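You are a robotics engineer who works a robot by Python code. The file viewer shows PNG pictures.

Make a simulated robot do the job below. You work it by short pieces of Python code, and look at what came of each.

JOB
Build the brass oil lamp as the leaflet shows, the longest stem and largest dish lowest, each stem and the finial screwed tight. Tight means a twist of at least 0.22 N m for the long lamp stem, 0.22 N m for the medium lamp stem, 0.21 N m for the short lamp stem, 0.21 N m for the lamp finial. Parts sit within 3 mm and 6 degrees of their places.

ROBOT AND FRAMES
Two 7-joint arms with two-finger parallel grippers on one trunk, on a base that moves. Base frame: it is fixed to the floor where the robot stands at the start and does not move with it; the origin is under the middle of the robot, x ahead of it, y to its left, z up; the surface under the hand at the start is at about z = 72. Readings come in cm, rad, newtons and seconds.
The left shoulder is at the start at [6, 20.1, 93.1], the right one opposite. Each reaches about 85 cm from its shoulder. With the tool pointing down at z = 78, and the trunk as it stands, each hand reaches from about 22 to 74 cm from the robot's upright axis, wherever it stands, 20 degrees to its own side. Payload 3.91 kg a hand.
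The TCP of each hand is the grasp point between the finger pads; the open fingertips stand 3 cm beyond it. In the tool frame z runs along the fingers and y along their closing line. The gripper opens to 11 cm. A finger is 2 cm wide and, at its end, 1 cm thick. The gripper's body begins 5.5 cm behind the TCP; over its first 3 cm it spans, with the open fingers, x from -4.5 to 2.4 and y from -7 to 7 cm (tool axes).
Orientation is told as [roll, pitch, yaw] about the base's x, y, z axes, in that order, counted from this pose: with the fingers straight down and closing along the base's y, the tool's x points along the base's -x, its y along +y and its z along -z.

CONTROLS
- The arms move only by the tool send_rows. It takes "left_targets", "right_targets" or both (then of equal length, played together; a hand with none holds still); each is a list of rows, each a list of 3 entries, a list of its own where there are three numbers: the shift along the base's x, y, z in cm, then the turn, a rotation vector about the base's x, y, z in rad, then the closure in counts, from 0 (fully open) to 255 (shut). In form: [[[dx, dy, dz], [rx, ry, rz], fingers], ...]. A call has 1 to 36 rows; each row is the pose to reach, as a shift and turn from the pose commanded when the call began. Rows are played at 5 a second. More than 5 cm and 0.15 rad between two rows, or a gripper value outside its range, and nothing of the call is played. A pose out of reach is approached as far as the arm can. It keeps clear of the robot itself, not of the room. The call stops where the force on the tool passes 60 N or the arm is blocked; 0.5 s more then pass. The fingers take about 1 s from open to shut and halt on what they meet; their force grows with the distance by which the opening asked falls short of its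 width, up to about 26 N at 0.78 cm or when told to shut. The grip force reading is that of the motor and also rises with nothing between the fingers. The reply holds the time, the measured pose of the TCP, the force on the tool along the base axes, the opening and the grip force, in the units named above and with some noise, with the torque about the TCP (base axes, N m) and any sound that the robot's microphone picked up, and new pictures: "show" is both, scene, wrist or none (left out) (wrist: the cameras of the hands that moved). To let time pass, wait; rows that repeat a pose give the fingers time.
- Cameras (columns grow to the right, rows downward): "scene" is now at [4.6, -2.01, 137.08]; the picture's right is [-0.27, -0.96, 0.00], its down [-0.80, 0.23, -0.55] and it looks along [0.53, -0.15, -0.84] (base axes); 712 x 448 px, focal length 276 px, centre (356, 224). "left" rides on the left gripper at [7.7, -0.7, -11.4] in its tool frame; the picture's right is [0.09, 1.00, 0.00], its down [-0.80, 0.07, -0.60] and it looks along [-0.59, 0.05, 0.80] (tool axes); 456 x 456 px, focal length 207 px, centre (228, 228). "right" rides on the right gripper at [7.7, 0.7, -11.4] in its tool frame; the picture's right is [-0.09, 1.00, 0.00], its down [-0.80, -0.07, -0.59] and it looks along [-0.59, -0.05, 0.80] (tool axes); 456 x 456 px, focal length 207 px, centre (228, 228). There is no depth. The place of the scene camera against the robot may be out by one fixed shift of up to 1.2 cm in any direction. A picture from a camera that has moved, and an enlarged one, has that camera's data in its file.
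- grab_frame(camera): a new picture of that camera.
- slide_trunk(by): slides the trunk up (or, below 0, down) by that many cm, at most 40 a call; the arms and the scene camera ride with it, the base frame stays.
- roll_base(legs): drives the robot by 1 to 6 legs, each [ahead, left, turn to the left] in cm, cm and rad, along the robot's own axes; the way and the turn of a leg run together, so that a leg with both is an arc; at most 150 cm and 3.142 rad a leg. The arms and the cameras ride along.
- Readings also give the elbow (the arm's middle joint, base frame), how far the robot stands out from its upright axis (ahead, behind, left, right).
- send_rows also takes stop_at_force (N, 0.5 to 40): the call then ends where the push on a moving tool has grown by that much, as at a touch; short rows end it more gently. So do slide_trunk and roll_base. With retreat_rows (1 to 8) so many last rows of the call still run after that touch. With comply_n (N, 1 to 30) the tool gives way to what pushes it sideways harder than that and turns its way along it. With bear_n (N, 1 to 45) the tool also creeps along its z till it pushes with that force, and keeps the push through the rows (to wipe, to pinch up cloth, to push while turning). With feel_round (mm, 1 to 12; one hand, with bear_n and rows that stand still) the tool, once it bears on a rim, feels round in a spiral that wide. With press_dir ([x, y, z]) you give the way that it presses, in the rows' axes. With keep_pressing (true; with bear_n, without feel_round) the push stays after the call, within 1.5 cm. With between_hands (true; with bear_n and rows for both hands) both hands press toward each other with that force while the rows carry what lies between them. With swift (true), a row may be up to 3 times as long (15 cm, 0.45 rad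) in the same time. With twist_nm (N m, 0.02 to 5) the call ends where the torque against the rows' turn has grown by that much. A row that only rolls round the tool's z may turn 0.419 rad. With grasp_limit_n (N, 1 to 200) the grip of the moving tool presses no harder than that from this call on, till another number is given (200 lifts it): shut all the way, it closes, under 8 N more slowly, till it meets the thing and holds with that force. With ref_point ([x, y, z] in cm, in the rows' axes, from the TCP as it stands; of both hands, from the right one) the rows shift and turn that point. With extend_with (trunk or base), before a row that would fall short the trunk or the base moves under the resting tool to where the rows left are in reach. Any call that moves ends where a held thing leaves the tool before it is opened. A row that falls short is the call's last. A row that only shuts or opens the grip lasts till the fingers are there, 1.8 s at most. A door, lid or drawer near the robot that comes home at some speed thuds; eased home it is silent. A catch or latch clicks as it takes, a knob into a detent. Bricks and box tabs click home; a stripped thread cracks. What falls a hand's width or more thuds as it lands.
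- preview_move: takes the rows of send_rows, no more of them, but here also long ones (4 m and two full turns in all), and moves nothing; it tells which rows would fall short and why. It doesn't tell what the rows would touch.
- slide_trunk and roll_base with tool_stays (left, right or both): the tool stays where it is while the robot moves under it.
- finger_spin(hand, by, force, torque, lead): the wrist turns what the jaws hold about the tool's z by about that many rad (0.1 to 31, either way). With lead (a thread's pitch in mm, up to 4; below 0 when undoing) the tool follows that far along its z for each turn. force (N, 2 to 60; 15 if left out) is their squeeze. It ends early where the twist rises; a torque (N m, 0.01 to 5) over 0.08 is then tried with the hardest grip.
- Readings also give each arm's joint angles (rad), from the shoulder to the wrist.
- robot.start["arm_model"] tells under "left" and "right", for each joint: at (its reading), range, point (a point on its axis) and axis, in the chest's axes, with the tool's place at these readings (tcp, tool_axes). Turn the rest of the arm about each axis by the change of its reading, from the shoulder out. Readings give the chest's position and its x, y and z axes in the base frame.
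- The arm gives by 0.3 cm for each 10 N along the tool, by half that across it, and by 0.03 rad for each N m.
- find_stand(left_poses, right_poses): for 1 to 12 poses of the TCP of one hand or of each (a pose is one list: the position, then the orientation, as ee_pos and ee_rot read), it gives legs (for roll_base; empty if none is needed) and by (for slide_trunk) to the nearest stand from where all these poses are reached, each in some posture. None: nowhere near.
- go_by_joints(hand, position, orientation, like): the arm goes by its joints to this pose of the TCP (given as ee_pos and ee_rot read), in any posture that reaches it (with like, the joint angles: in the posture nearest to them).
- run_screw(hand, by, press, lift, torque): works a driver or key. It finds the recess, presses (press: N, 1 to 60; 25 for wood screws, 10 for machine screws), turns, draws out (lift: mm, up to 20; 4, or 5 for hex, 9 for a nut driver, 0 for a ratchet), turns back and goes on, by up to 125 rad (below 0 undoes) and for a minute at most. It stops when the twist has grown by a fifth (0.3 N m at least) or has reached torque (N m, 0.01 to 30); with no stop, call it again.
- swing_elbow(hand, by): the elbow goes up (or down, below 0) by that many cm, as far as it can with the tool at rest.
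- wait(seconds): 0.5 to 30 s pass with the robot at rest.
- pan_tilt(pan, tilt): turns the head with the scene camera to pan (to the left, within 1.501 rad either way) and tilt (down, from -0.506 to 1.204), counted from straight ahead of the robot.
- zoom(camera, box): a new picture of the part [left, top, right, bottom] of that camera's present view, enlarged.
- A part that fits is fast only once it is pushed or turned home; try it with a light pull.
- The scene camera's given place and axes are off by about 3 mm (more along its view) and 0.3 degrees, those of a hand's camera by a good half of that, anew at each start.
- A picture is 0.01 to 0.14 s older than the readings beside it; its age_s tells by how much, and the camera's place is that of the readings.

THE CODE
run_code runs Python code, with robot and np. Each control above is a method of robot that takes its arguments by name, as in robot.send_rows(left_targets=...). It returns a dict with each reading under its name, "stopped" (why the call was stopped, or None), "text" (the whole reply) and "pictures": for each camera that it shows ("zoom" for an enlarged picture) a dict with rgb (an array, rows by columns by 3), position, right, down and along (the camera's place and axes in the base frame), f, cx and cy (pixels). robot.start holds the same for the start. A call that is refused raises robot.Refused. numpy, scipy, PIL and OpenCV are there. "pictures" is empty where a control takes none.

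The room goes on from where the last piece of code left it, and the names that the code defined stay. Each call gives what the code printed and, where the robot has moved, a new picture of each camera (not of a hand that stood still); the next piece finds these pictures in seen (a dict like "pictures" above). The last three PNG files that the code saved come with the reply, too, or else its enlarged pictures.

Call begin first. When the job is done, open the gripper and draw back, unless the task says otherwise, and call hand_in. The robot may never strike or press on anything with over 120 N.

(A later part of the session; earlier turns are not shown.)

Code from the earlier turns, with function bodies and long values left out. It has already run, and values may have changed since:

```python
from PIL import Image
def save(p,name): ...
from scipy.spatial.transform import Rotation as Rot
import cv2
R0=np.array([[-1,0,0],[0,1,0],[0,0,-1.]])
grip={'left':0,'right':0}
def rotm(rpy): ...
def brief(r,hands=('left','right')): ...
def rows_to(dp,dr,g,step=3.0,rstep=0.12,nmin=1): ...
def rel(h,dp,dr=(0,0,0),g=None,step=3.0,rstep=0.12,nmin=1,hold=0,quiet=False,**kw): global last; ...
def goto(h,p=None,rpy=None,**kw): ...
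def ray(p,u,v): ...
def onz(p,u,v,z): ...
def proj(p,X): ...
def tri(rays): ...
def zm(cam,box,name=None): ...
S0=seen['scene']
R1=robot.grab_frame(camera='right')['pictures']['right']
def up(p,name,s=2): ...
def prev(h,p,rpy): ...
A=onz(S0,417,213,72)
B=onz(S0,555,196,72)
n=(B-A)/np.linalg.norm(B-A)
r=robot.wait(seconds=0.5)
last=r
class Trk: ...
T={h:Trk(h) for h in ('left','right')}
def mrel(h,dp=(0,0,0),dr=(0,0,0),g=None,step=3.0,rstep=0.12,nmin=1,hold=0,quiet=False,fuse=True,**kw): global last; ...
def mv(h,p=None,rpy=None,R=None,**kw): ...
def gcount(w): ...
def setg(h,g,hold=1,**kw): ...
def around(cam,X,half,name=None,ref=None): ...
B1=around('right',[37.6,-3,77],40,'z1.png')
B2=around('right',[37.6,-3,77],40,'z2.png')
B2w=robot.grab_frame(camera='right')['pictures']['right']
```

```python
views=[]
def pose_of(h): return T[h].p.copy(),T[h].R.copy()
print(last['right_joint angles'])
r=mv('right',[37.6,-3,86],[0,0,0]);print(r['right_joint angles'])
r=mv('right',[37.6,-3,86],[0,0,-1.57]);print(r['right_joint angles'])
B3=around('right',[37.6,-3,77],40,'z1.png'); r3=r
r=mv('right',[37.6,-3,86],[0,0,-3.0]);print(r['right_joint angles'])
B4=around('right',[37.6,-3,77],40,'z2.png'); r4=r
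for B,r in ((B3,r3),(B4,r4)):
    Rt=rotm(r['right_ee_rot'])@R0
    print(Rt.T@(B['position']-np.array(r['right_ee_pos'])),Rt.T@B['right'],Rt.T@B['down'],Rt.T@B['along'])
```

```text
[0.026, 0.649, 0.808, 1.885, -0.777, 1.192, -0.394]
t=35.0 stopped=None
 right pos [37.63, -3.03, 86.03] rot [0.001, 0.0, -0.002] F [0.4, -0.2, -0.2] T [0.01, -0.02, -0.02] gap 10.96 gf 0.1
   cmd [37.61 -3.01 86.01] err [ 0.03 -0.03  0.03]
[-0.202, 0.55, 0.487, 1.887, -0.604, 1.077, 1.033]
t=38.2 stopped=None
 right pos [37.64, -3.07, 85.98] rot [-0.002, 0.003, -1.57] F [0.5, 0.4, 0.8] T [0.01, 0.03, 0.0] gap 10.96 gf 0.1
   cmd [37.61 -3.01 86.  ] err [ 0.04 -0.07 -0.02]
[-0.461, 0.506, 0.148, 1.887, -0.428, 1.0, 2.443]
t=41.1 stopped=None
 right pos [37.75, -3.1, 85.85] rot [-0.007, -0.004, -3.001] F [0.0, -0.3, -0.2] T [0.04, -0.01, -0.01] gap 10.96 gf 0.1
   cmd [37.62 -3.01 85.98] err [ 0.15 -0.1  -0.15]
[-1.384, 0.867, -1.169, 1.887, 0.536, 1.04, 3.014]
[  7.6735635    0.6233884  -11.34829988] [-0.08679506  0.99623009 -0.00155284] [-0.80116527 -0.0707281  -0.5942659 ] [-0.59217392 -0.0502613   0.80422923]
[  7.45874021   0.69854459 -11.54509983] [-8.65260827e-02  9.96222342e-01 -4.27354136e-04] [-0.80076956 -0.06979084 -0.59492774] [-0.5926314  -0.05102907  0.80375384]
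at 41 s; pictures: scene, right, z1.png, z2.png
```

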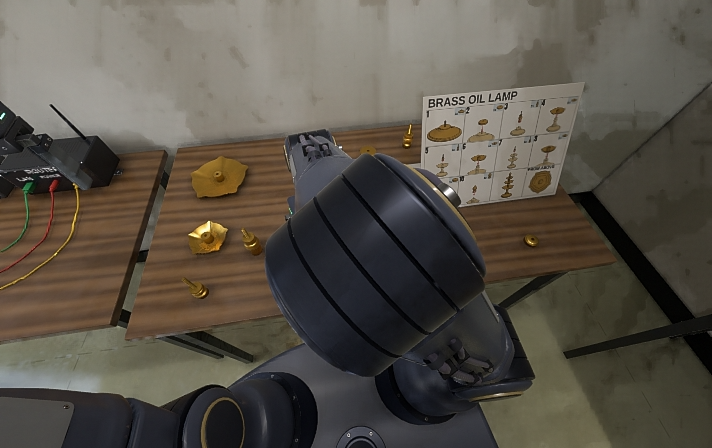

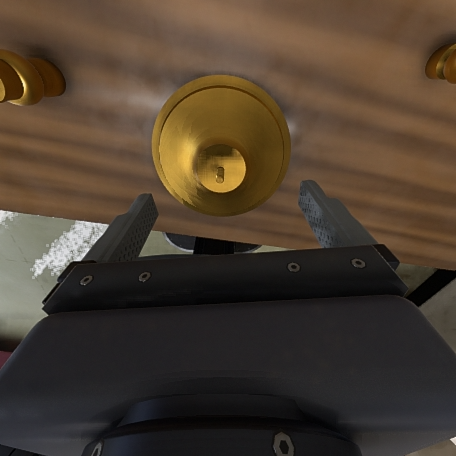

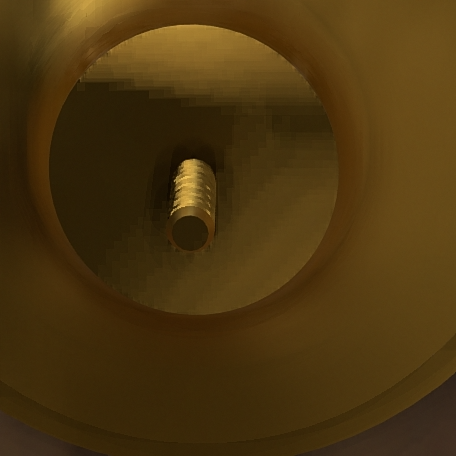

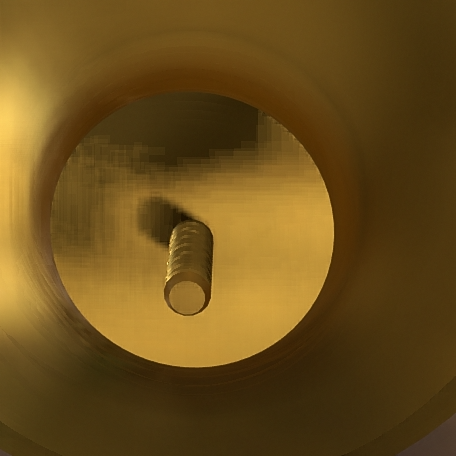

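```python
r=mv('right',[37.6,-3,86],[0,0,0]);print(r['right_joint angles'])
def camR(p): return np.stack([p['right'],p['down'],p['along']],1)
CT={'right':(np.array([7.7,0.7,-11.4]),np.array([[-0.0866,0.9962,-0.001],[-0.801,-0.0703,-0.5946],[-0.5924,-0.0507,0.804]]).T),
    'left':(np.array([7.7,-0.7,-11.4]),np.array([[0.0866,0.9962,0.001],[-0.801,0.0703,-0.5946],[-0.5924,0.0507,0.804]]).T)}
def tool_from_cam(p,h):
    Rt=camR(p)@CT[h][1].T
    return np.array(p['position'])-Rt@CT[h][0],Rt
for B in (B1,B2,B3,B4):
    P,Rt=tool_from_cam(B,'right'); print(P.round(2),Rot.from_matrix(Rt@R0.T).as_euler('xyz').round(4))
pts=[(252.5,239.5),(245.5,290),(189,232.5),(186.5,298)]
X,e=tri([ray(B,*uv) for B,uv in zip((B1,B2,B3,B4),pts)]);print('stud top',X.round(2),np.round(e,3))
pts2=[(250,175),(244,222),(194,169.5),(192,229.5)]
X2,e=tri([ray(B,*uv) for B,uv in zip((B1,B2,B3,B4),pts2)]);print('face',X2.round(2),np.round(e,3))
for B,w,ws in zip((B1,B2,B3,B4),(286,281,290,283),(47,47,48,47)):
    print('face dia',w/B['f']*((X2-B['position'])@B['along']),'stud dia',ws/B['f']*((X-B['position'])@B['along']))
print(np.linalg.norm(onz(B2w,160,150,72.3)-onz(B2w,298,150,72.3)))
```

```text
t=46.6 stopped=None
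 right pos [37.59, -2.91, 85.99] rot [0.002, 0.003, 0.005] F [-0.3, 0.1, -0.6] T [-0.01, 0.02, 0.01] gap 10.96 gf 0.1
   cmd [37.6  -2.99 86.  ] err [-0.01  0.09 -0.01]
[-0.955, 0.55, -0.482, 1.887, -0.068, 0.934, 0.552]
[37.33 -3.1  86.23] [-0.0024 -0.0028 -0.0011]
[37.56 -3.14 86.11] [0.0031 0.0018 1.5696]
[37.57 -3.09 85.93] [-1.4000e-03  3.3000e-03 -1.5701e+00]
[37.51 -3.13 86.  ] [-0.0076 -0.0043 -3.0009]
stud top [37.15 -2.45 78.72] [0.099 0.212 0.143 0.137]
face [37.14 -2.44 75.56] [0.095 0.21  0.134 0.145]
face dia 5.373275331234336 stud dia 0.7824353249726022
face dia 5.390844464905769 stud dia 0.8003971319790766
face dia 5.342793912882291 stud dia 0.7812591284008639
face dia 5.350676380638592 stud dia 0.7880316343631866
16.339914536900704
at 47 s; pictures: scene, right
```

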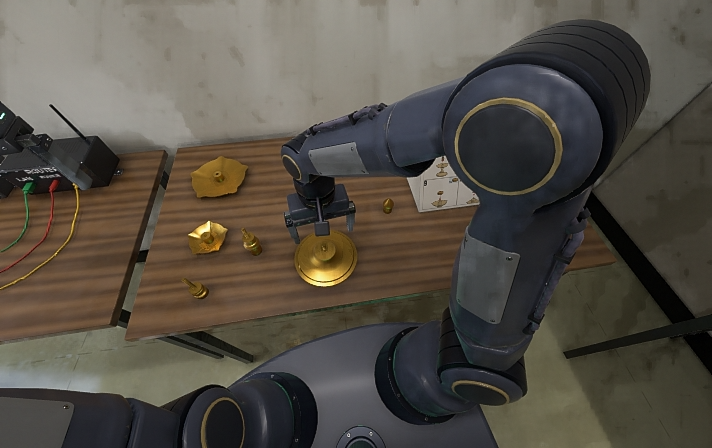

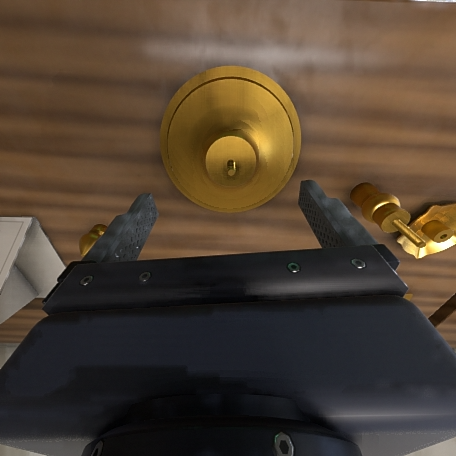

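```python
from scipy.ndimage import map_coordinates,gaussian_filter
from scipy.optimize import least_squares
def rays_v(p,uv):
    uv=np.atleast_2d(uv)
    d=np.outer((uv[:,0]-p['cx'])/p['f'],p['right'])+np.outer((uv[:,1]-p['cy'])/p['f'],p['down'])+np.array(p['along'])
    return d
def onz_v(p,uv,z):
    d=rays_v(p,uv);o=np.array(p['position']); return o+d*((z-o[2])/d[:,2])[:,None]
def fitcirc(p,C,r,dr=0.35,N=90,angs=None,fixr=False,it=2):
    im=np.stack([gaussian_filter(np.log(p['rgb'][...,c].astype(float)+12),1.0) for c in range(3)],-1)
    C=np.array(C,float)
    th=np.linspace(0,2*np.pi,N,endpoint=False) if angs is None else np.array(angs)
    for k in range(it):
        rs=np.linspace(-dr,dr,61)+r
        P=C+np.stack([np.outer(np.cos(th),rs),np.outer(np.sin(th),rs),np.zeros((len(th),61))],-1)
        uv=proj(p,P)
        prof=np.stack([map_coordinates(im[...,c],[uv[...,1]-0.5,uv[...,0]-0.5],order=1,mode='nearest') for c in range(3)],-1)
        g=np.linalg.norm(np.gradient(prof,axis=1),axis=2); g[:,:2]=0;g[:,-2:]=0
        j=g.argmax(1); E=P[np.arange(len(th)),j]; U=uv[np.arange(len(th)),j]
        best=None; rng=np.random.default_rng(0); tol=max(0.015,dr/20)
        for _ in range(300):
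            q=E[rng.choice(len(E),3,replace=False),:2]
            A=2*(q[1:]-q[0]);b=(q[1:]**2).sum(1)-(q[0]**2).sum()
            if abs(np.linalg.det(A))<1e-6: continue
            c=np.linalg.solve(A,b);rr=np.linalg.norm(q[0]-c)
            if abs(rr-r)>dr: continue
            inl=np.abs(np.linalg.norm(E[:,:2]-c,axis=1)-rr)<tol
            if best is None or inl.sum()>best[0].sum(): best=(inl,c,rr)
        inl,c,rr=best
        s=least_squares(lambda x:np.linalg.norm(E[inl,:2]-x[:2],axis=1)-x[2],[*c,rr]).x
        C[:2]=s[:2];r=s[2];dr=dr*0.4
    return C,r,U[inl],inl.mean()
def overlay(p,circs=(),pts=(),s=1):
    im=np.ascontiguousarray(p['rgb'].astype(np.uint8)).copy()
    if s!=1: im=cv2.resize(im,None,fx=s,fy=s,interpolation=cv2.INTER_CUBIC)
    for C,r in circs:
        th=np.linspace(0,2*np.pi,48,endpoint=False)
        uv=proj(p,np.array(C)+r*np.stack([np.cos(th),np.sin(th),0*th],1))*s
        for u,v in uv: cv2.circle(im,(int(u),int(v)),1,(0,255,255),-1)
    for X in pts:
        u,v=proj(p,X)*s; cv2.drawMarker(im,(int(u),int(v)),(255,0,0),cv2.MARKER_CROSS,9,1)
    return im
def sheet(ims,name,cols=3):
    h=max(i.shape[0] for i in ims);w=max(i.shape[1] for i in ims)
    rows=(len(ims)+cols-1)//cols; S=np.zeros((rows*h,min(cols,len(ims))*w,3),np.uint8)
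    for k,i in enumerate(ims): S[(k//cols)*h:(k//cols)*h+i.shape[0],(k%cols)*w:(k%cols)*w+i.shape[1]]=i
    Image.fromarray(S).save(name)
cal=[B1,B2,B3,B4]
for p,rpy in (([37.2,-2.5,83.5],[0,0,0]),([37.2,-2.5,95],[0,0,0]),([35,-2.5,85],[0,-0.45,0]),([39,-2.5,85],[0,0.45,0]),([37.2,-5,85],[0.5,0,0]),([37.2,0,85],[-0.5,0,0]),([37.2,-5,85],[0,-0.45,1.57]),([37.2,-2.5,83.5],[0,0,1.57])):
    mv('right',p,rpy,quiet=True)
    last=robot.wait(seconds=0.5)
    cal.append(around('right',X2,42))
ims=[];obs=[]
for B in cal:
    C,r,U,fr=fitcirc(B,X2,2.68,dr=0.45); obs.append(U); print(C.round(2),round(r,3),fr); ims.append(overlay(B,[(C,r)])[::2,::2])
sheet(ims,'z1.png',4)
```

```text
[37.36 -2.55 75.56] 2.703 0.8777777777777778
[37.35 -2.33 75.56] 2.695 1.0
[37.02 -2.54 75.56] 2.672 0.8888888888888888
[36.83 -2.35 75.56] 2.702 0.9444444444444444
[37.17 -2.66 75.56] 2.697 0.9111111111111111
[37.15 -2.69 75.56] 2.674 1.0
[37.61 -2.54 75.56] 2.711 0.9444444444444444
[37.21 -2.68 75.56] 2.69 1.0
[37.33 -2.56 75.56] 2.682 0.8888888888888888
[37.36 -2.84 75.56] 2.718 0.8666666666666667
[37.24 -2.05 75.56] 2.705 0.9111111111111111
[37.35 -2.28 75.56] 2.704 1.0
at 65 s; pictures: scene, right, z1.png
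```

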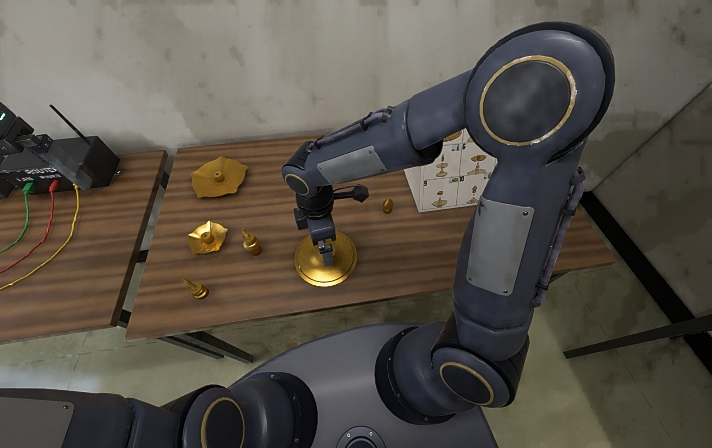

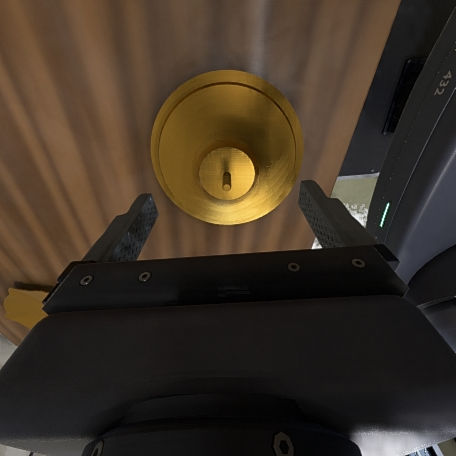

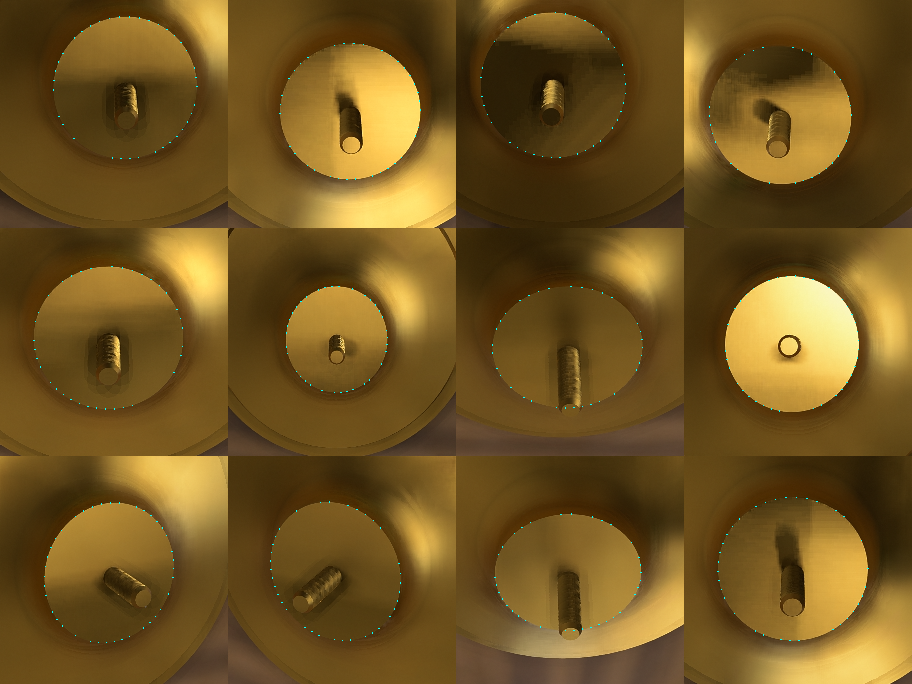

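```python
MNT={'right':np.zeros(6),'left':np.zeros(6)}
def corr(p,m):
    Rc=camR(p); R2=Rc@Rot.from_rotvec(m[3:]).as_matrix()
    q=dict(p); q['position']=np.array(p['position'])+Rc@m[:3]; q['right'],q['down'],q['along']=R2.T
    return q
def bundle(cal,obs,C0,r0,fixC=False):
    n=len(cal)
    def f(x):
        m=x[:6];C=x[6:9];r=x[9];d=x[10:].reshape(n,3);res=[m[:3]/0.15,m[3:]/0.003,(d/0.08).ravel()]
        if fixC: res+= [(C-C0)/0.05,[(r-r0)/0.01]]
        for B,U,dd in zip(cal,obs,d):
            q=corr(B,m);q['position']=q['position']+dd
            E=onz_v(q,U,C[2]); res.append((np.linalg.norm(E[:,:2]-C[:2],axis=1)-r)/0.02)
        return np.concatenate(res)
    s=least_squares(f,np.concatenate([np.zeros(6),C0,[r0],np.zeros(3*n)]))
    sd=np.sqrt(np.diag(np.linalg.inv(s.jac.T@s.jac)))
    print('mount',s.x[:6].round(4),'sd',sd[:6].round(4));print('C',s.x[6:10].round(3),'sd',sd[6:10].round(3));print(s.x[10:].reshape(n,3).round(2))
    return s.x
x=bundle(cal,obs,X2,2.69)
MNT['right']=x[:6]; FACE=x[6:9].copy()
X,e=tri([ray(corr(B,MNT['right']),*uv) for B,uv in zip((B1,B2,B3,B4),pts)]);print('stud top',X.round(2),np.round(e,3))
```

```text
mount [ 0.1083 -0.0575  0.0358 -0.0014  0.0013  0.0008] sd [0.045  0.0562 0.1092 0.0012 0.002  0.0018]
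C [37.136 -2.478 76.017  2.631] sd [0.027 0.027 0.087 0.016]
[[-0.03 -0.07 -0.09]
 [-0.06  0.04 -0.02]
 [-0.05 -0.03  0.16]
 [ 0.08  0.03 -0.07]
 [ 0.15  0.03  0.02]
 [ 0.08  0.04 -0.  ]
 [-0.08 -0.1  -0.  ]
 [-0.06  0.05 -0.01]
 [-0.06  0.08  0.04]
 [ 0.01 -0.02 -0.04]
 [ 0.06 -0.05  0.03]
 [-0.05  0.   -0.02]]
stud top [37.15 -2.45 78.66] [0.047 0.084 0.075 0.117]
at 65 s; pictures: none, as the robot has not moved
```

```python
mv('right',[37.2,-2.5,95],[0,0,0],quiet=True)
mv('right',[28,-22,106],[0,0,0])
def ony(p,u,v,y):
    o,d=ray(p,u,v); return o+d*(y-o[1])/d[1]
for y in (-20,-23,-26):
    print(y,[ony(R1,*uv,y).round(1) for uv in ((250,151.5),(356,143),(364,161),(248,166))])
print('mobile base',[onz(R1,*uv,24).round(1) for uv in ((218,100),(226,165),(328,85),(300,68))])
SA=zm('scene',[230,220,275,262]);SB=zm('scene',[175,268,220,305]);SC=zm('scene',[385,117,430,155])
def height(p,base_uv,uv):
    P=onz(p,*base_uv,72.05); o,d=ray(p,*uv)
    t=((P-o)[:2]@d[:2])/(d[:2]@d[:2]); return P.round(2),round((o+t*d)[2]-72.05,2)
print('A',height(SA,(390,316),(306,185)),height(SA,(390,316),(249,95)))
print('B',height(SB,(410,298),(322,240)),height(SB,(410,298),(179,131)))
print('C',height(SC,(345,338),(369,196)),height(SC,(345,338),(392,78)))
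```

```text
t=70.9 stopped=None
 right pos [27.99, -22.04, 105.88] rot [0.003, 0.0, 0.002] F [0.4, 0.1, 0.2] T [0.0, -0.01, -0.02] gap 10.96 gf 0.0
   cmd [ 28.   -22.   105.99] err [-0.01 -0.04 -0.12]
-20 [array([ 13. , -20. ,  64.5]), array([-15.9, -20. ,  64.9]), array([-15.2, -20. ,  72.3]), array([ 14. , -20. ,  70.5])]
-23 [array([ 13.3, -23. ,  68.6]), array([-13.2, -23. ,  68.9]), array([-12.6, -23. ,  75.7]), array([ 14.3, -23. ,  74.1])]
-26 [array([ 13.7, -26. ,  72.6]), array([-10.5, -26. ,  72.9]), array([-10. , -26. ,  79.1]), array([ 14.6, -26. ,  77.6])]
mobile base [array([ 22.7, -15.8,  24. ]), array([22.5, 17.5, 24. ]), array([-20.9, -17.1,  24. ]), array([ -8.8, -23.8,  24. ])]
A (array([44.98, 14.2 , 72.05]), np.float64(6.41)) (array([44.98, 14.2 , 72.05]), np.float64(10.29))
B (array([36.57, 27.67, 72.05]), np.float64(3.47)) (array([36.57, 27.67, 72.05]), np.float64(8.78))
C (array([ 72.09, -39.38,  72.05]), np.float64(5.06)) (array([ 72.09, -39.38,  72.05]), np.float64(8.95))
at 71 s; pictures: scene, right, 120_zoom.png, 121_zoom.png, 122_zoom.png
```

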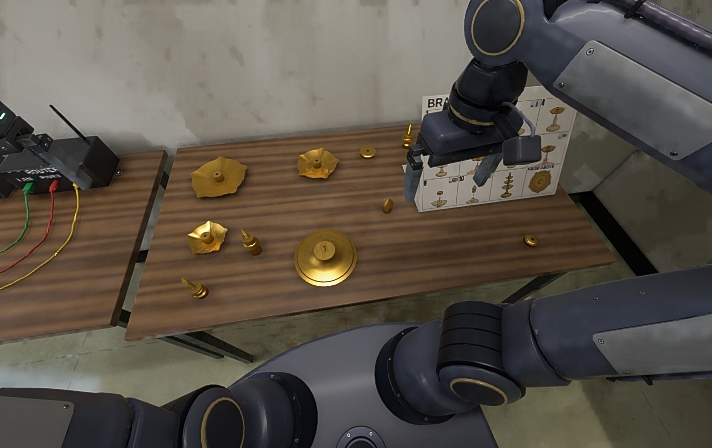

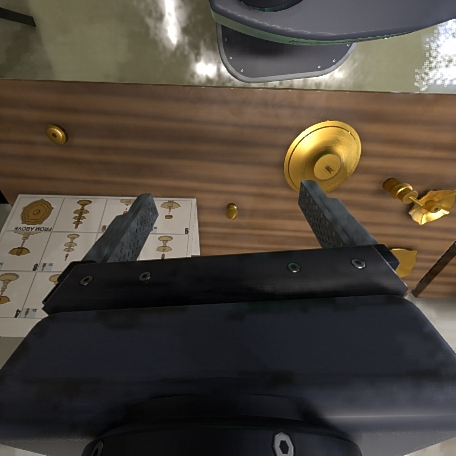

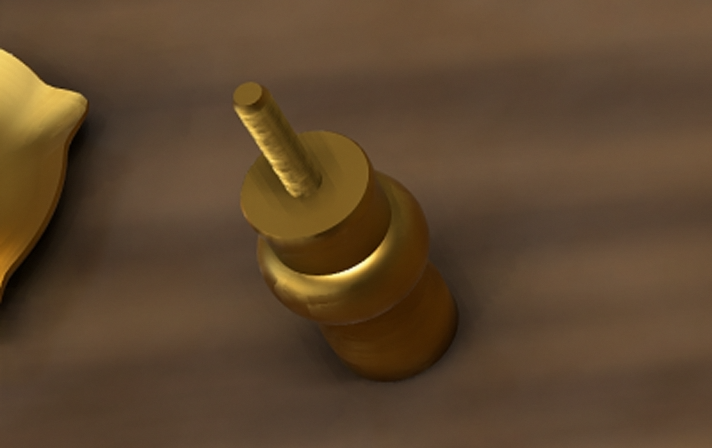

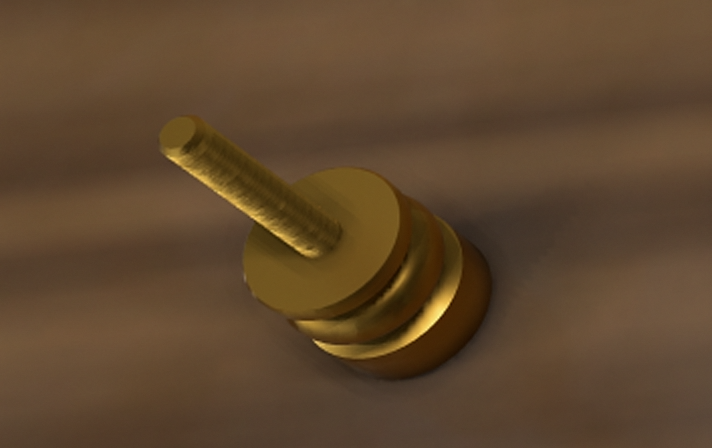

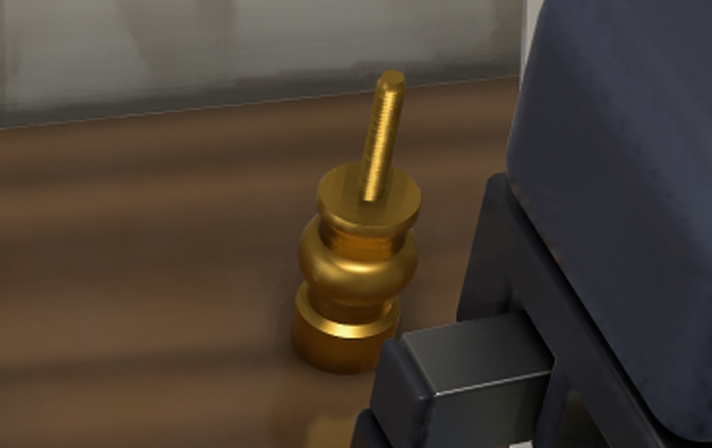

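```python
def sync(r):
    global last
    last=r
    for h in T: T[h].reset(r)
r=robot.slide_trunk(by=21);sync(r);brief(r);print(r['chest position'])
r=robot.roll_base(legs=[[9,0,0]],stop_at_force=8);sync(r);brief(r);print(r['robot x, y, heading'])
```

```text
t=74.0 stopped=None
 left pos [42.42, 36.42, 128.5] rot [0.001, 0.0, 0.0] F [-0.4, -0.1, 0.1] T [-0.01, -0.02, -0.03] gap 11.01 gf 0.0
 right pos [28.03, -22.21, 126.83] rot [0.001, 0.0, 0.002] F [-0.5, 0.6, 0.0] T [-0.01, 0.0, 0.0] gap 10.96 gf 0.0
[0.05, 0.09, 113.93]
t=76.6 stopped=None
 left pos [51.4, 36.32, 128.43] rot [0.001, 0.0, -0.002] F [0.6, 0.1, 0.1] T [-0.03, -0.01, -0.02] gap 11.01 gf 0.1
 right pos [37.01, -22.15, 126.95] rot [0.001, 0.002, 0.001] F [0.3, 1.1, 0.2] T [-0.02, -0.01, -0.04] gap 10.96 gf 0.0
[9.01, 0.31, -0.006]
at 77 s; pictures: scene, right, left
```

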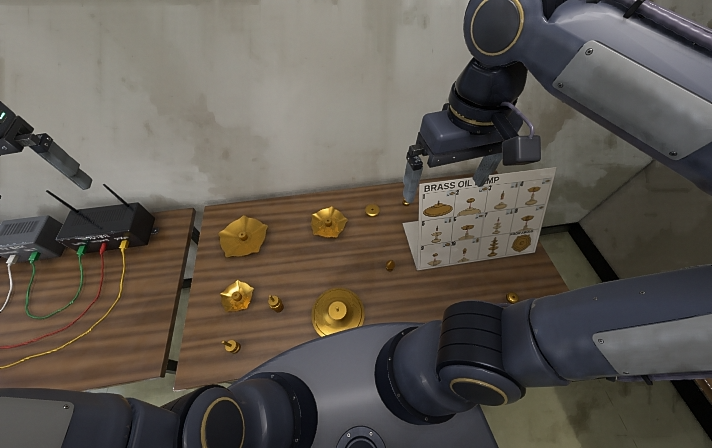

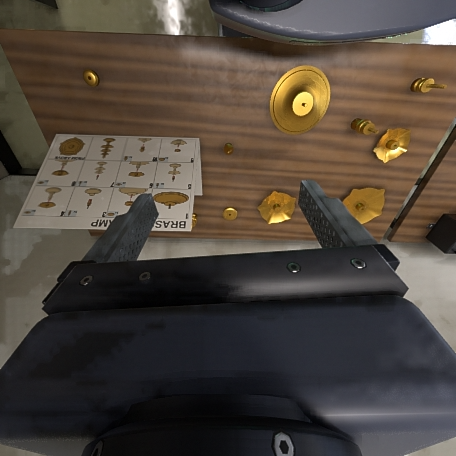

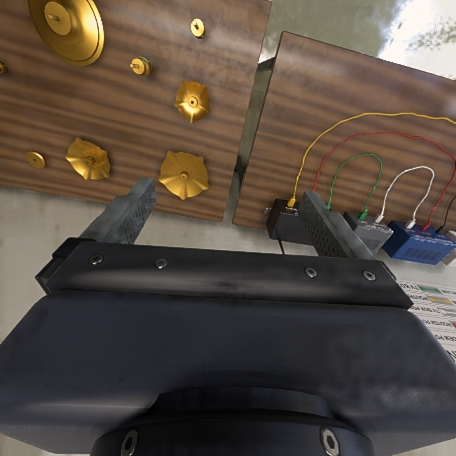

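```python
r=robot.roll_base(legs=[[8,0,0]],stop_at_force=8);sync(r);brief(r);print(r['robot x, y, heading'])
mv('left',[70,24,100],[0,0,0])
r=mv('left',[72.5,23.5,89],[0,0,0]);print(r['left_elbow'],r['left_joint angles'])
DL1=around('left',[72.5,23.5,74],95,'z1.png')
```

```text
t=78.7 stopped=None
 left pos [59.53, 36.24, 128.42] rot [0.001, 0.002, -0.002] F [0.1, -0.3, -0.5] T [0.01, -0.01, 0.0] gap 11.01 gf 0.1
 right pos [45.01, -22.11, 127.02] rot [0.001, 0.002, 0.001] F [0.2, -0.1, -1.1] T [0.04, 0.03, -0.01] gap 10.96 gf 0.0
[17.17, 0.07, -0.006]
t=82.1 stopped=None
 left pos [69.82, 23.88, 100.08] rot [0.001, 0.0, -0.002] F [0.1, -1.1, 0.2] T [0.01, 0.01, 0.02] gap 11.01 gf 0.2
   cmd [ 69.91  23.94 100.04] err [-0.18 -0.12  0.08]
t=83.4 stopped=None
 left pos [72.57, 23.72, 89.08] rot [0.001, 0.002, -0.002] F [-0.2, -0.4, 0.2] T [0.01, 0.01, 0.04] gap 11.01 gf 0.1
   cmd [72.52 23.57 89.03] err [0.07 0.22 0.08]
[50.77, 28.26, 131.78] [0.054, 0.962, -0.072, 1.403, -0.414, 0.791, 0.201]
at 83 s; pictures: scene, right, left, z1.png
```

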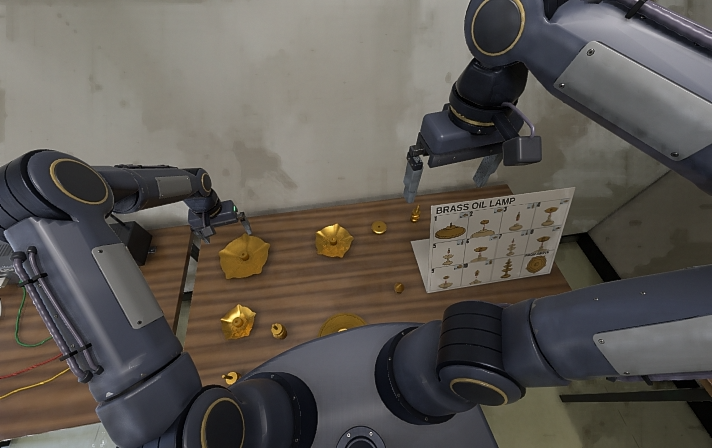

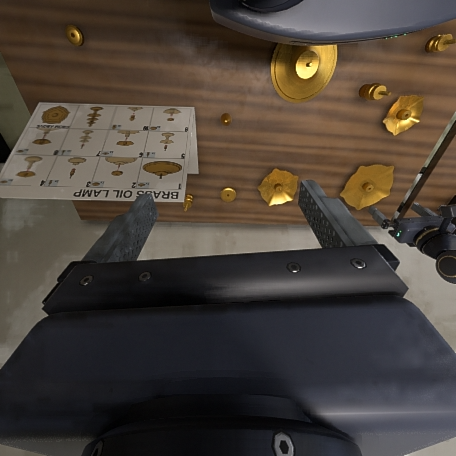

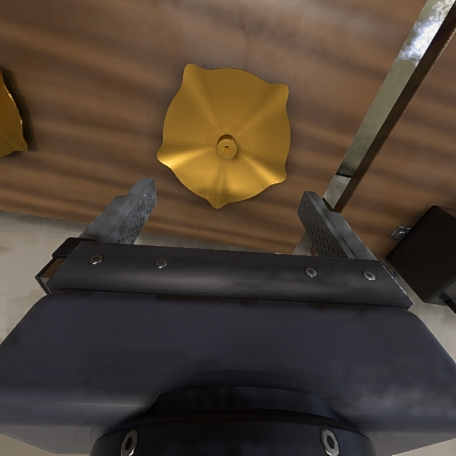

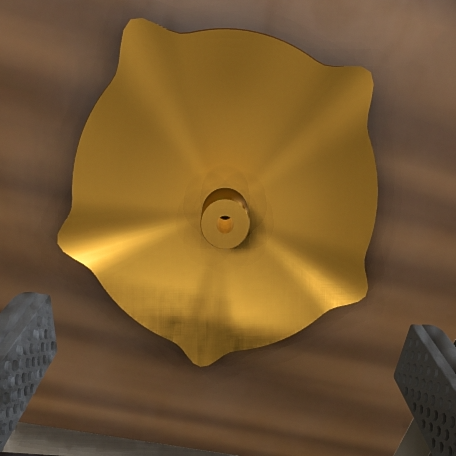

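```python
g0=onz(DL1,225.5,224,74.6);print(g0)
calL=[];wideL=[]
for p,rpy in (([72.3,23.3,84],[0,0,0]),([72.3,23.3,84],[0,0,1.57]),([72.3,23.3,84],[0,0,0]),([72.3,23.3,84],[0,0,-1.57]),([72.3,25,84],[0,-0.45,-1.57]),([70,23.3,84],[0,-0.5,0]),([72.3,21,85],[0.45,0,0]),([72.3,25,85],[-0.45,0,0]),([72.3,23.3,84],[0,0,0])):
    r=mv('left',p,rpy,quiet=True)
    if r['stopped']: print(r['stopped']);break
    last=robot.wait(seconds=0.5)
    wideL.append(robot.grab_frame(camera='left')['pictures']['left'])
    calL.append(around('left',g0,38))
ims=[];obsL=[]
for B in calL:
    C,r,U,fr=fitcirc(B,g0,1.27,dr=0.4); obsL.append(U); print(C.round(2),round(r,3),fr); ims.append(cv2.resize(overlay(B,[(C,r)]),(300,300)))
sheet(ims,'z1.png',3)
sheet([w['rgb'][:280] for w in wideL],'z2.png',3)
```

```text
[72.09506752 23.36139512 74.6       ]
[72.11 23.27 74.6 ] 1.218 0.8222222222222222
[72.34 23.28 74.6 ] 1.224 0.7222222222222222
[72.18 23.46 74.6 ] 1.227 0.7777777777777778
[72.33 23.43 74.6 ] 1.225 0.6444444444444445
[72.42 23.52 74.6 ] 1.203 0.7888888888888889
[72.21 23.36 74.6 ] 1.211 0.5666666666666667
[72.01 23.31 74.6 ] 1.213 0.8333333333333334
[72.08 23.58 74.6 ] 1.223 0.6111111111111112
[72.16 23.45 74.6 ] 1.209 0.7444444444444445
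at 108 s; pictures: scene, left, z1.png, z2.png
```

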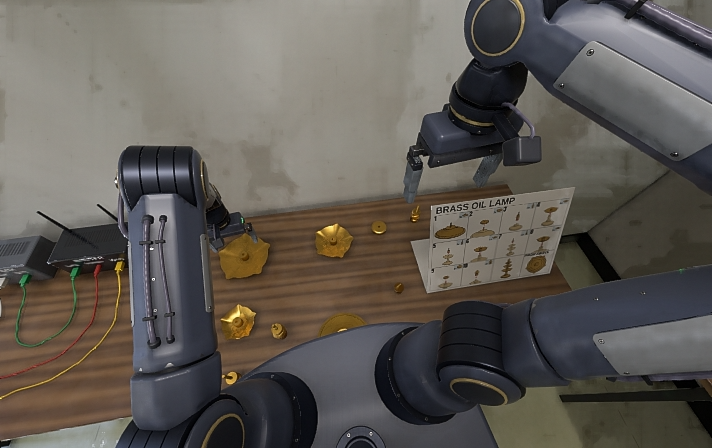

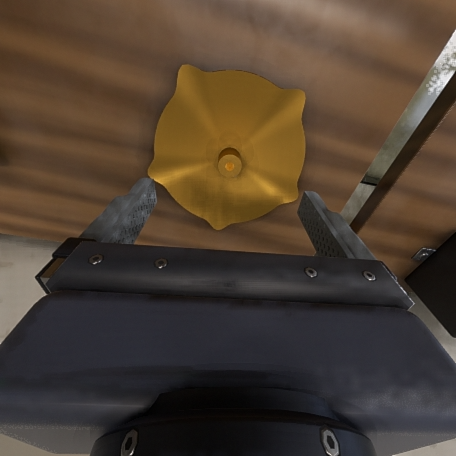

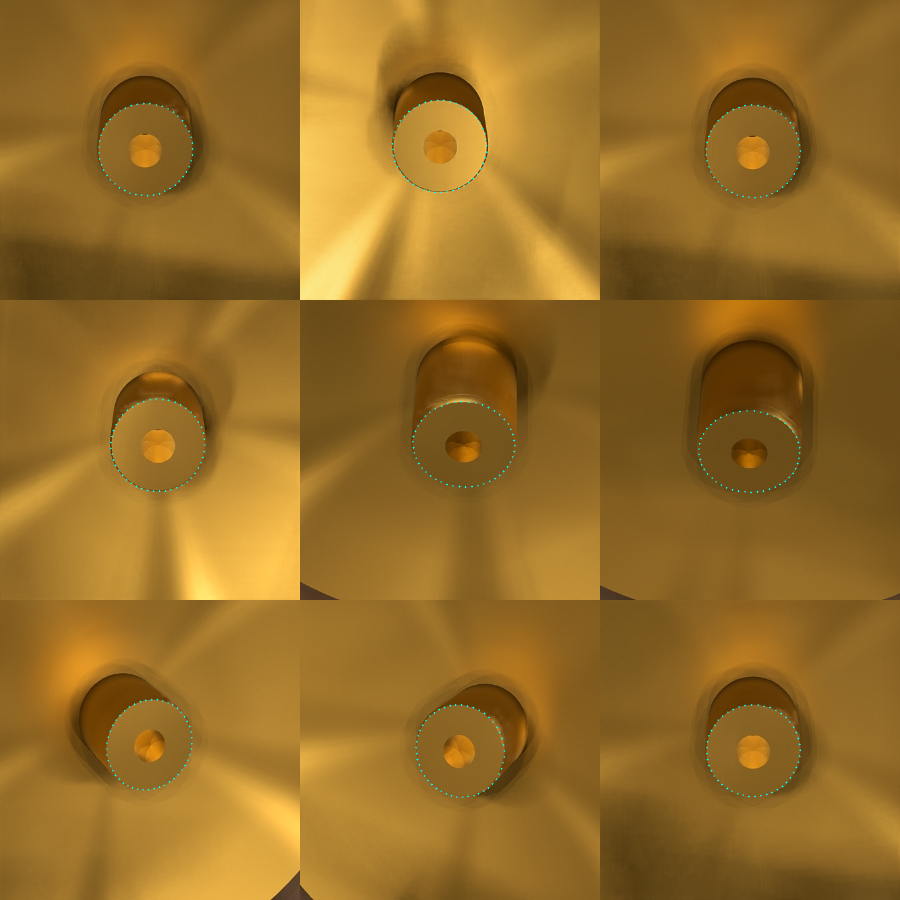

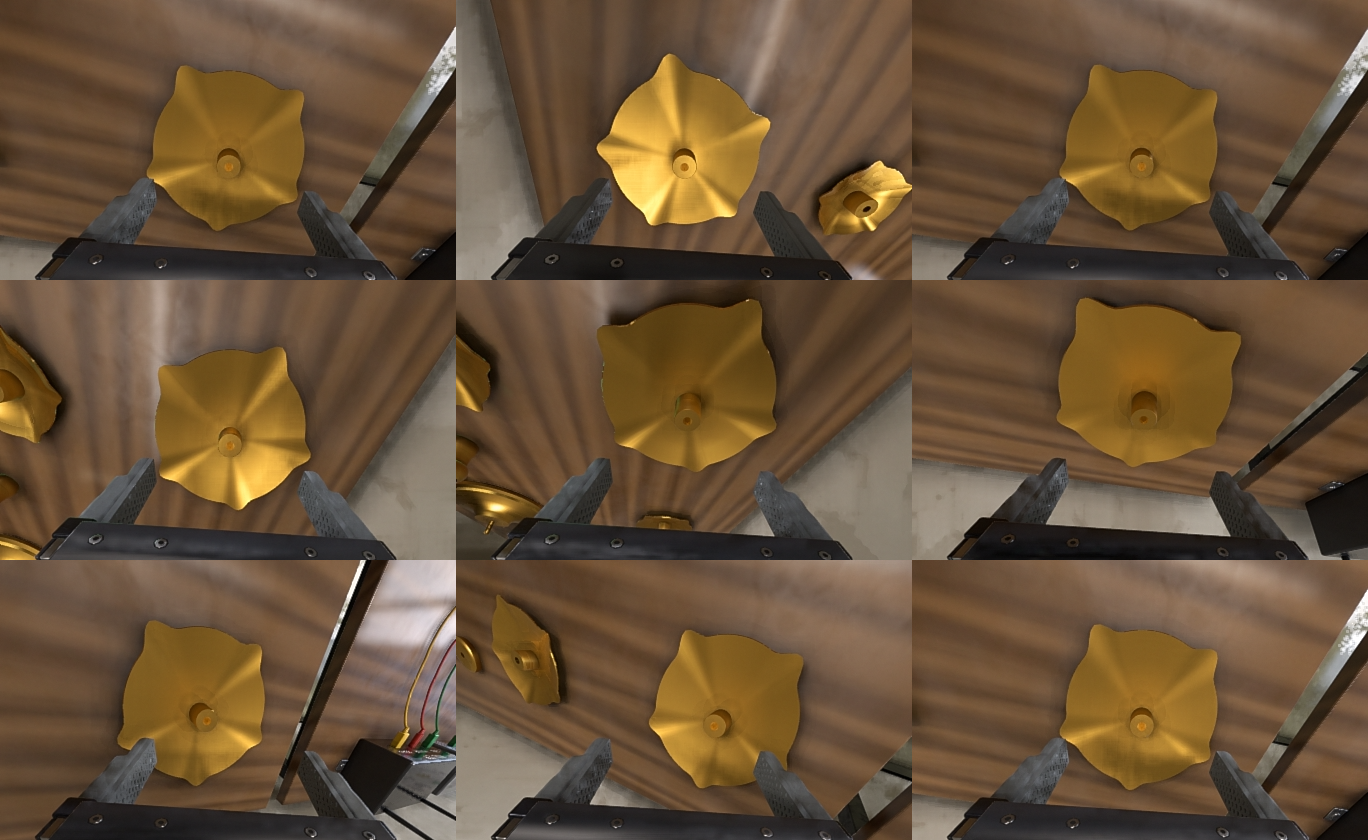

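```python
x=bundle(calL,obsL,np.array([72.2,23.4,74.6]),1.22)
MNT['left']=x[:6]; HL=x[6:9].copy()
W=[corr(w,MNT['left']) for w in wideL]
# spout tips from views 0 and 5
tips0=[(183,65),(303,91),(297,202),(219,230),(147.5,177)]
tips5=[(1082-912,298-280),(1240-912,333-280),(1213-912,446-280),(1135-912,467-280),(1057-912,419-280)]
for a,b in zip(tips0,tips5):
    X,e=tri([ray(W[0],*a),ray(W[5],*b)]); d=X-HL; print(X.round(2),np.round(e,2),'r',np.hypot(*d[:2]).round(2),'ang',np.degrees(np.arctan2(d[1],d[0])).round(1))
# hub foot from tilted view 5: far edge of foot at pixel (751-600,340-300)*456/300
B=corr(calL[5],MNT['left']); o,d=ray(B,151*1.52,40*1.52)
t=(HL[0]-x[9]-o[0])/d[0]; print('hub foot',o+t*d)
```

```text
mount [-0.0365  0.0519  0.1463 -0.002  -0.0007 -0.0006] sd [0.0609 0.0756 0.1454 0.0022 0.0025 0.0026]
C [72.303 23.352 74.615  1.214] sd [0.036 0.036 0.125 0.012]
[[ 0.04  0.13  0.01]
 [-0.08 -0.04 -0.07]
 [ 0.02 -0.06 -0.12]
 [ 0.02  0.04 -0.09]
 [-0.08  0.1   0.11]
 [-0.1   0.04  0.  ]
 [ 0.12  0.05  0.09]
 [ 0.09 -0.19 -0.05]
 [-0.04 -0.06  0.12]]
[64.39 18.82 73.93] [0.03 0.03] r 9.12 ang -150.2
[65.28 29.06 73.78] [0. 0.] r 9.05 ang 140.9
[76.15 31.66 73.6 ] [0.05 0.05] r 9.16 ang 65.2
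[80.78 22.79 74.04] [0.09 0.09] r 8.49 ang -3.8
[74.73 14.23 73.06] [0.01 0.01] r 9.44 ang -75.1
hub foot [71.08940076 23.15760596 72.38702509]
at 108 s; pictures: none, as the robot has not moved
```

```python
mv('left',[72.3,23.35,80],[0,0,0],g=gcount(4.0),hold=3)
mv('left',[72.3,23.35,76.15],step=0.5,stop_at_force=4)
r=setg('left',255,hold=3)
mrel('left',[0,0,3],step=1)
r=robot.wait(seconds=0.6);last=r;print(r['left_mean force'],r['left_torque'],r['left_finger_gap'])
```

```text
t=108.6 stopped=None
 left pos [72.19, 23.34, 79.97] rot [0.001, 0.002, 0.002] F [0.4, 0.5, 0.0] T [0.01, -0.01, 0.0] gap 3.99 gf 0.1
   cmd [72.29 23.35 80.  ] err [-0.11 -0.01 -0.03]
t=110.6 stopped=None
 left pos [72.23, 23.37, 76.37] rot [0.001, 0.002, 0.002] F [0.4, 0.0, 0.8] T [0.01, 0.0, 0.03] gap 3.99 gf 0.1
   cmd [72.29 23.35 76.17] err [-0.07  0.02  0.22]
t=112.0 stopped=None
 left pos [72.22, 23.37, 76.4] rot [0.001, 0.004, 0.0] F [0.2, -0.3, -0.8] T [0.04, 0.01, 0.0] gap 2.41 gf 26.2
   cmd [72.29 23.35 76.17] err [-0.07  0.02  0.23]
t=113.0 stopped=None
 left pos [72.21, 23.36, 79.12] rot [0.001, 0.004, 0.002] F [-0.7, 0.6, -4.4] T [0.0, 0.01, -0.01] gap 2.37 gf 26.1
   cmd [72.29 23.35 79.17] err [-0.08  0.01 -0.05]
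[0.07, -0.11, -5.21] [0.06, 0.03, -0.01] 2.37
at 114 s; pictures: scene, left
```

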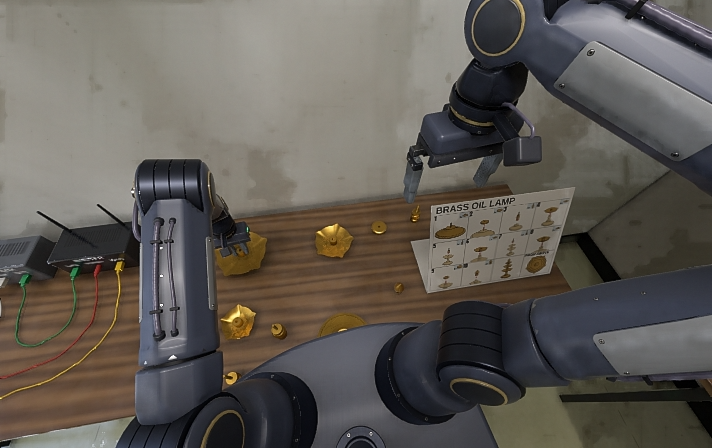

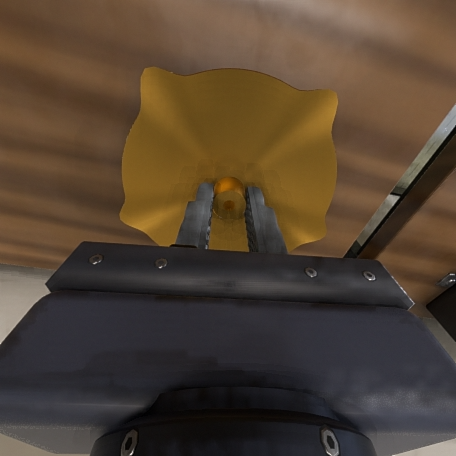

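```python
mv('left',[None,None,83],quiet=True)
mv('left',[57.5,6.5,83],[0,0,0],step=2)
mv('left',[None,None,77.2],step=1.5,quiet=True)
r=mrel('left',[0,0,-1.6],step=0.15,stop_at_force=4)
r=robot.wait(seconds=0.6);last=r;print(r['left_mean force'],r['left_ee_pos'])
```

```text
t=117.4 stopped=None
 left pos [57.42, 6.49, 82.99] rot [0.001, 0.004, 0.002] F [-0.4, 0.7, -4.9] T [0.0, 0.0, -0.01] gap 2.37 gf 25.7
   cmd [57.5  6.5 83. ] err [-0.08 -0.01 -0.01]
t=120.9 stopped=stopped in row 8 (left hand): the force on the tool changed by as much as was asked; the commanded pose now lies on the row's line, as far along as the tool got
 left pos [57.49, 6.46, 76.17] rot [0.0, 0.0, 0.001] F [0.1, -0.4, -5.1] T [-0.01, 0.05, -0.01] gap 2.37 gf 26.1
   cmd [57.49  6.46 76.17] err [-0.01 -0.04  0.57]
[-0.02, -0.19, -4.86] [57.49, 6.46, 76.17]
at 121 s; pictures: scene, left
```

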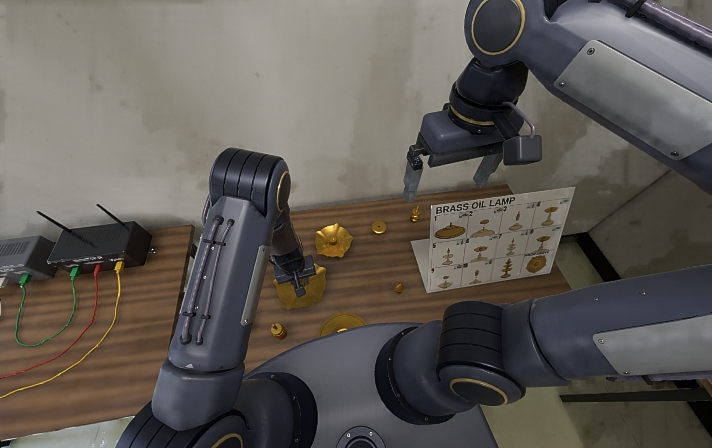

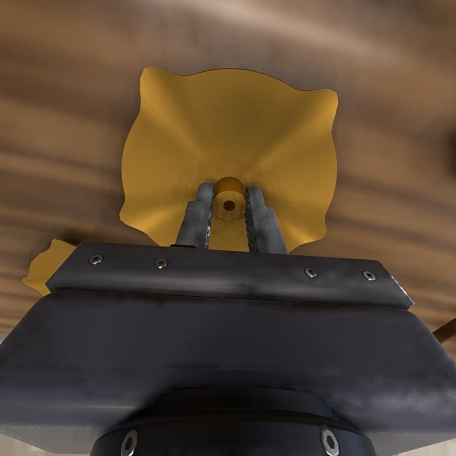

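```python
def meanF(h,s=0.6):
    global last
    r=robot.wait(seconds=s);last=r;return np.array(r[h+'_mean force'])
mrel('left',[0,0,-0.15],quiet=True);print(meanF('left'))
setg('left',gcount(4.0),hold=2)
mrel('left',[0,0,12],quiet=True)
mv('left',[55,30,105],[0,0,0])
# right hand
mv('right',[60,-10,112],[0,0,0])
r=mv('right',[70.3,-7.9,86],[0,0,0]);print(r['right_elbow'],r['right_joint angles'])
def shot(h,X,half,name=None):
    p=around(h,X,half,name); return corr(p,MNT[h]) if h in MNT else p
DM1=shot('right',[70.3,-7.9,74.6],80,'z1.png')
```

```text
[ 0.21  0.74 -1.81]
t=123.6 stopped=None
 left pos [57.47, 6.37, 76.11] rot [0.0, 0.002, 0.001] F [-0.5, 0.2, 0.2] T [-0.02, -0.03, -0.01] gap 3.95 gf 0.1
   cmd [57.49  6.46 76.1 ] err [-0.02 -0.09  0.01]
t=127.6 stopped=None
 left pos [55.28, 29.81, 105.1] rot [-0.002, 0.002, 0.001] F [-0.2, 0.3, -0.4] T [0.01, -0.02, -0.01] gap 3.95 gf 0.1
   cmd [ 55.07  29.95 105.02] err [ 0.28 -0.19  0.1 ]
t=130.1 stopped=None
 right pos [59.77, -10.11, 112.0] rot [0.001, 0.0, 0.001] F [-0.7, -0.2, -0.3] T [-0.01, 0.01, 0.0] gap 10.96 gf 0.1
   cmd [ 59.89 -10.06 112.  ] err [-0.23 -0.11  0.  ]
t=132.5 stopped=None
 right pos [70.32, -7.74, 86.01] rot [0.001, 0.002, 0.001] F [-0.6, -0.3, 0.6] T [0.0, 0.03, 0.04] gap 10.96 gf 0.1
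   cmd [70.31 -7.85 86.  ] err [0.02 0.16 0.01]
[51.16, -13.38, 130.84] [-0.414, 1.157, -0.349, 1.419, -0.033, 0.679, 0.278]
at 132 s; pictures: scene, right, left, z1.png
```

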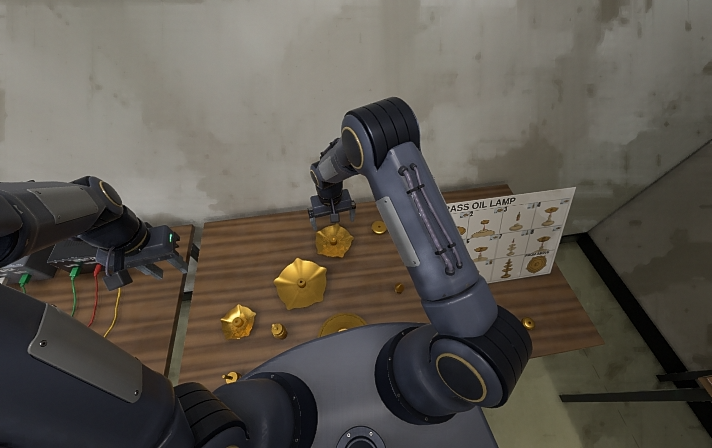

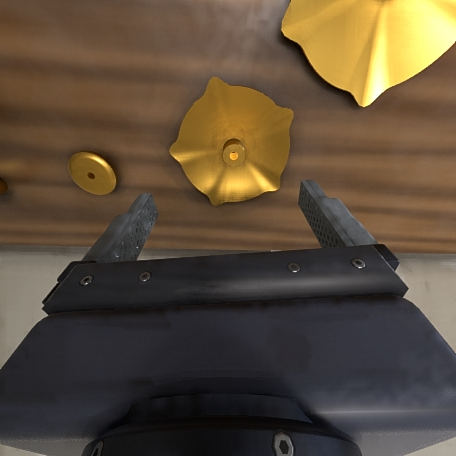

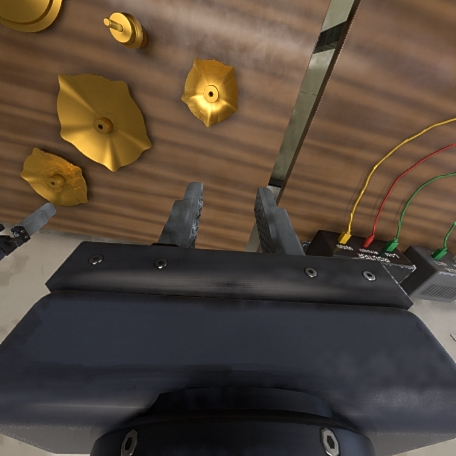

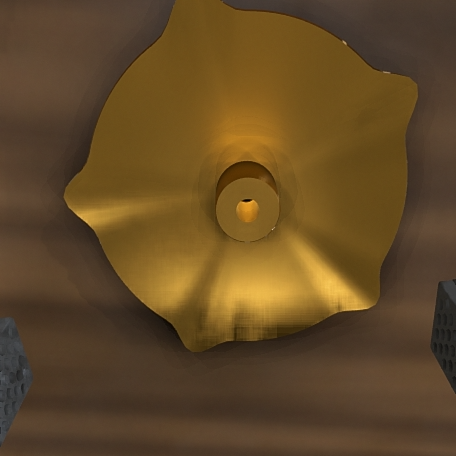

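```python
g0=onz(DM1,247,209,74.6)
B=shot('right',g0,38)
C,r_,U,fr=fitcirc(B,g0,1.21,dr=0.3);print(C,r_,fr)
Image.fromarray(overlay(B,[(C,r_)])).save('z1.png')
mv('right',[C[0],C[1],80],[0,0,0],g=gcount(3.8),hold=3)
r=mv('right',[C[0],C[1],76.25],step=0.5,stop_at_force=4)
if not r['stopped']:
    r=setg('right',255,hold=3)
    mrel('right',[0,0,3],step=1)
    print(meanF('right'))
```

```text
[69.7378709  -6.96719717 74.6       ] 1.2174815785407334 0.9444444444444444
t=133.8 stopped=None
 right pos [69.8, -6.83, 79.92] rot [-0.005, -0.003, 0.002] F [0.3, -1.1, -1.1] T [-0.01, 0.02, -0.03] gap 3.78 gf 0.1
   cmd [69.75 -6.93 79.98] err [ 0.06  0.14 -0.08]
t=135.8 stopped=None
 right pos [69.83, -6.92, 76.12] rot [-0.005, -0.003, 0.002] F [0.3, -1.0, 0.3] T [0.02, 0.01, 0.0] gap 3.78 gf 0.1
   cmd [69.76 -6.96 76.22] err [ 0.09  0.05 -0.13]
t=137.4 stopped=None
 right pos [69.78, -6.92, 76.16] rot [-0.004, -0.002, 0.002] F [0.0, 1.0, -0.1] T [0.08, 0.02, -0.05] gap 2.45 gf 26.0
   cmd [69.76 -6.96 76.22] err [ 0.02  0.04 -0.06]
t=138.4 stopped=None
 right pos [69.66, -7.06, 79.17] rot [-0.005, -0.002, 0.002] F [0.2, -0.6, -3.6] T [-0.03, 0.05, -0.01] gap 2.45 gf 26.2
   cmd [69.74 -6.97 79.22] err [-0.1  -0.1  -0.05]
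[-0.08 -0.06 -3.56]
at 139 s; pictures: scene, right, z1.png
```

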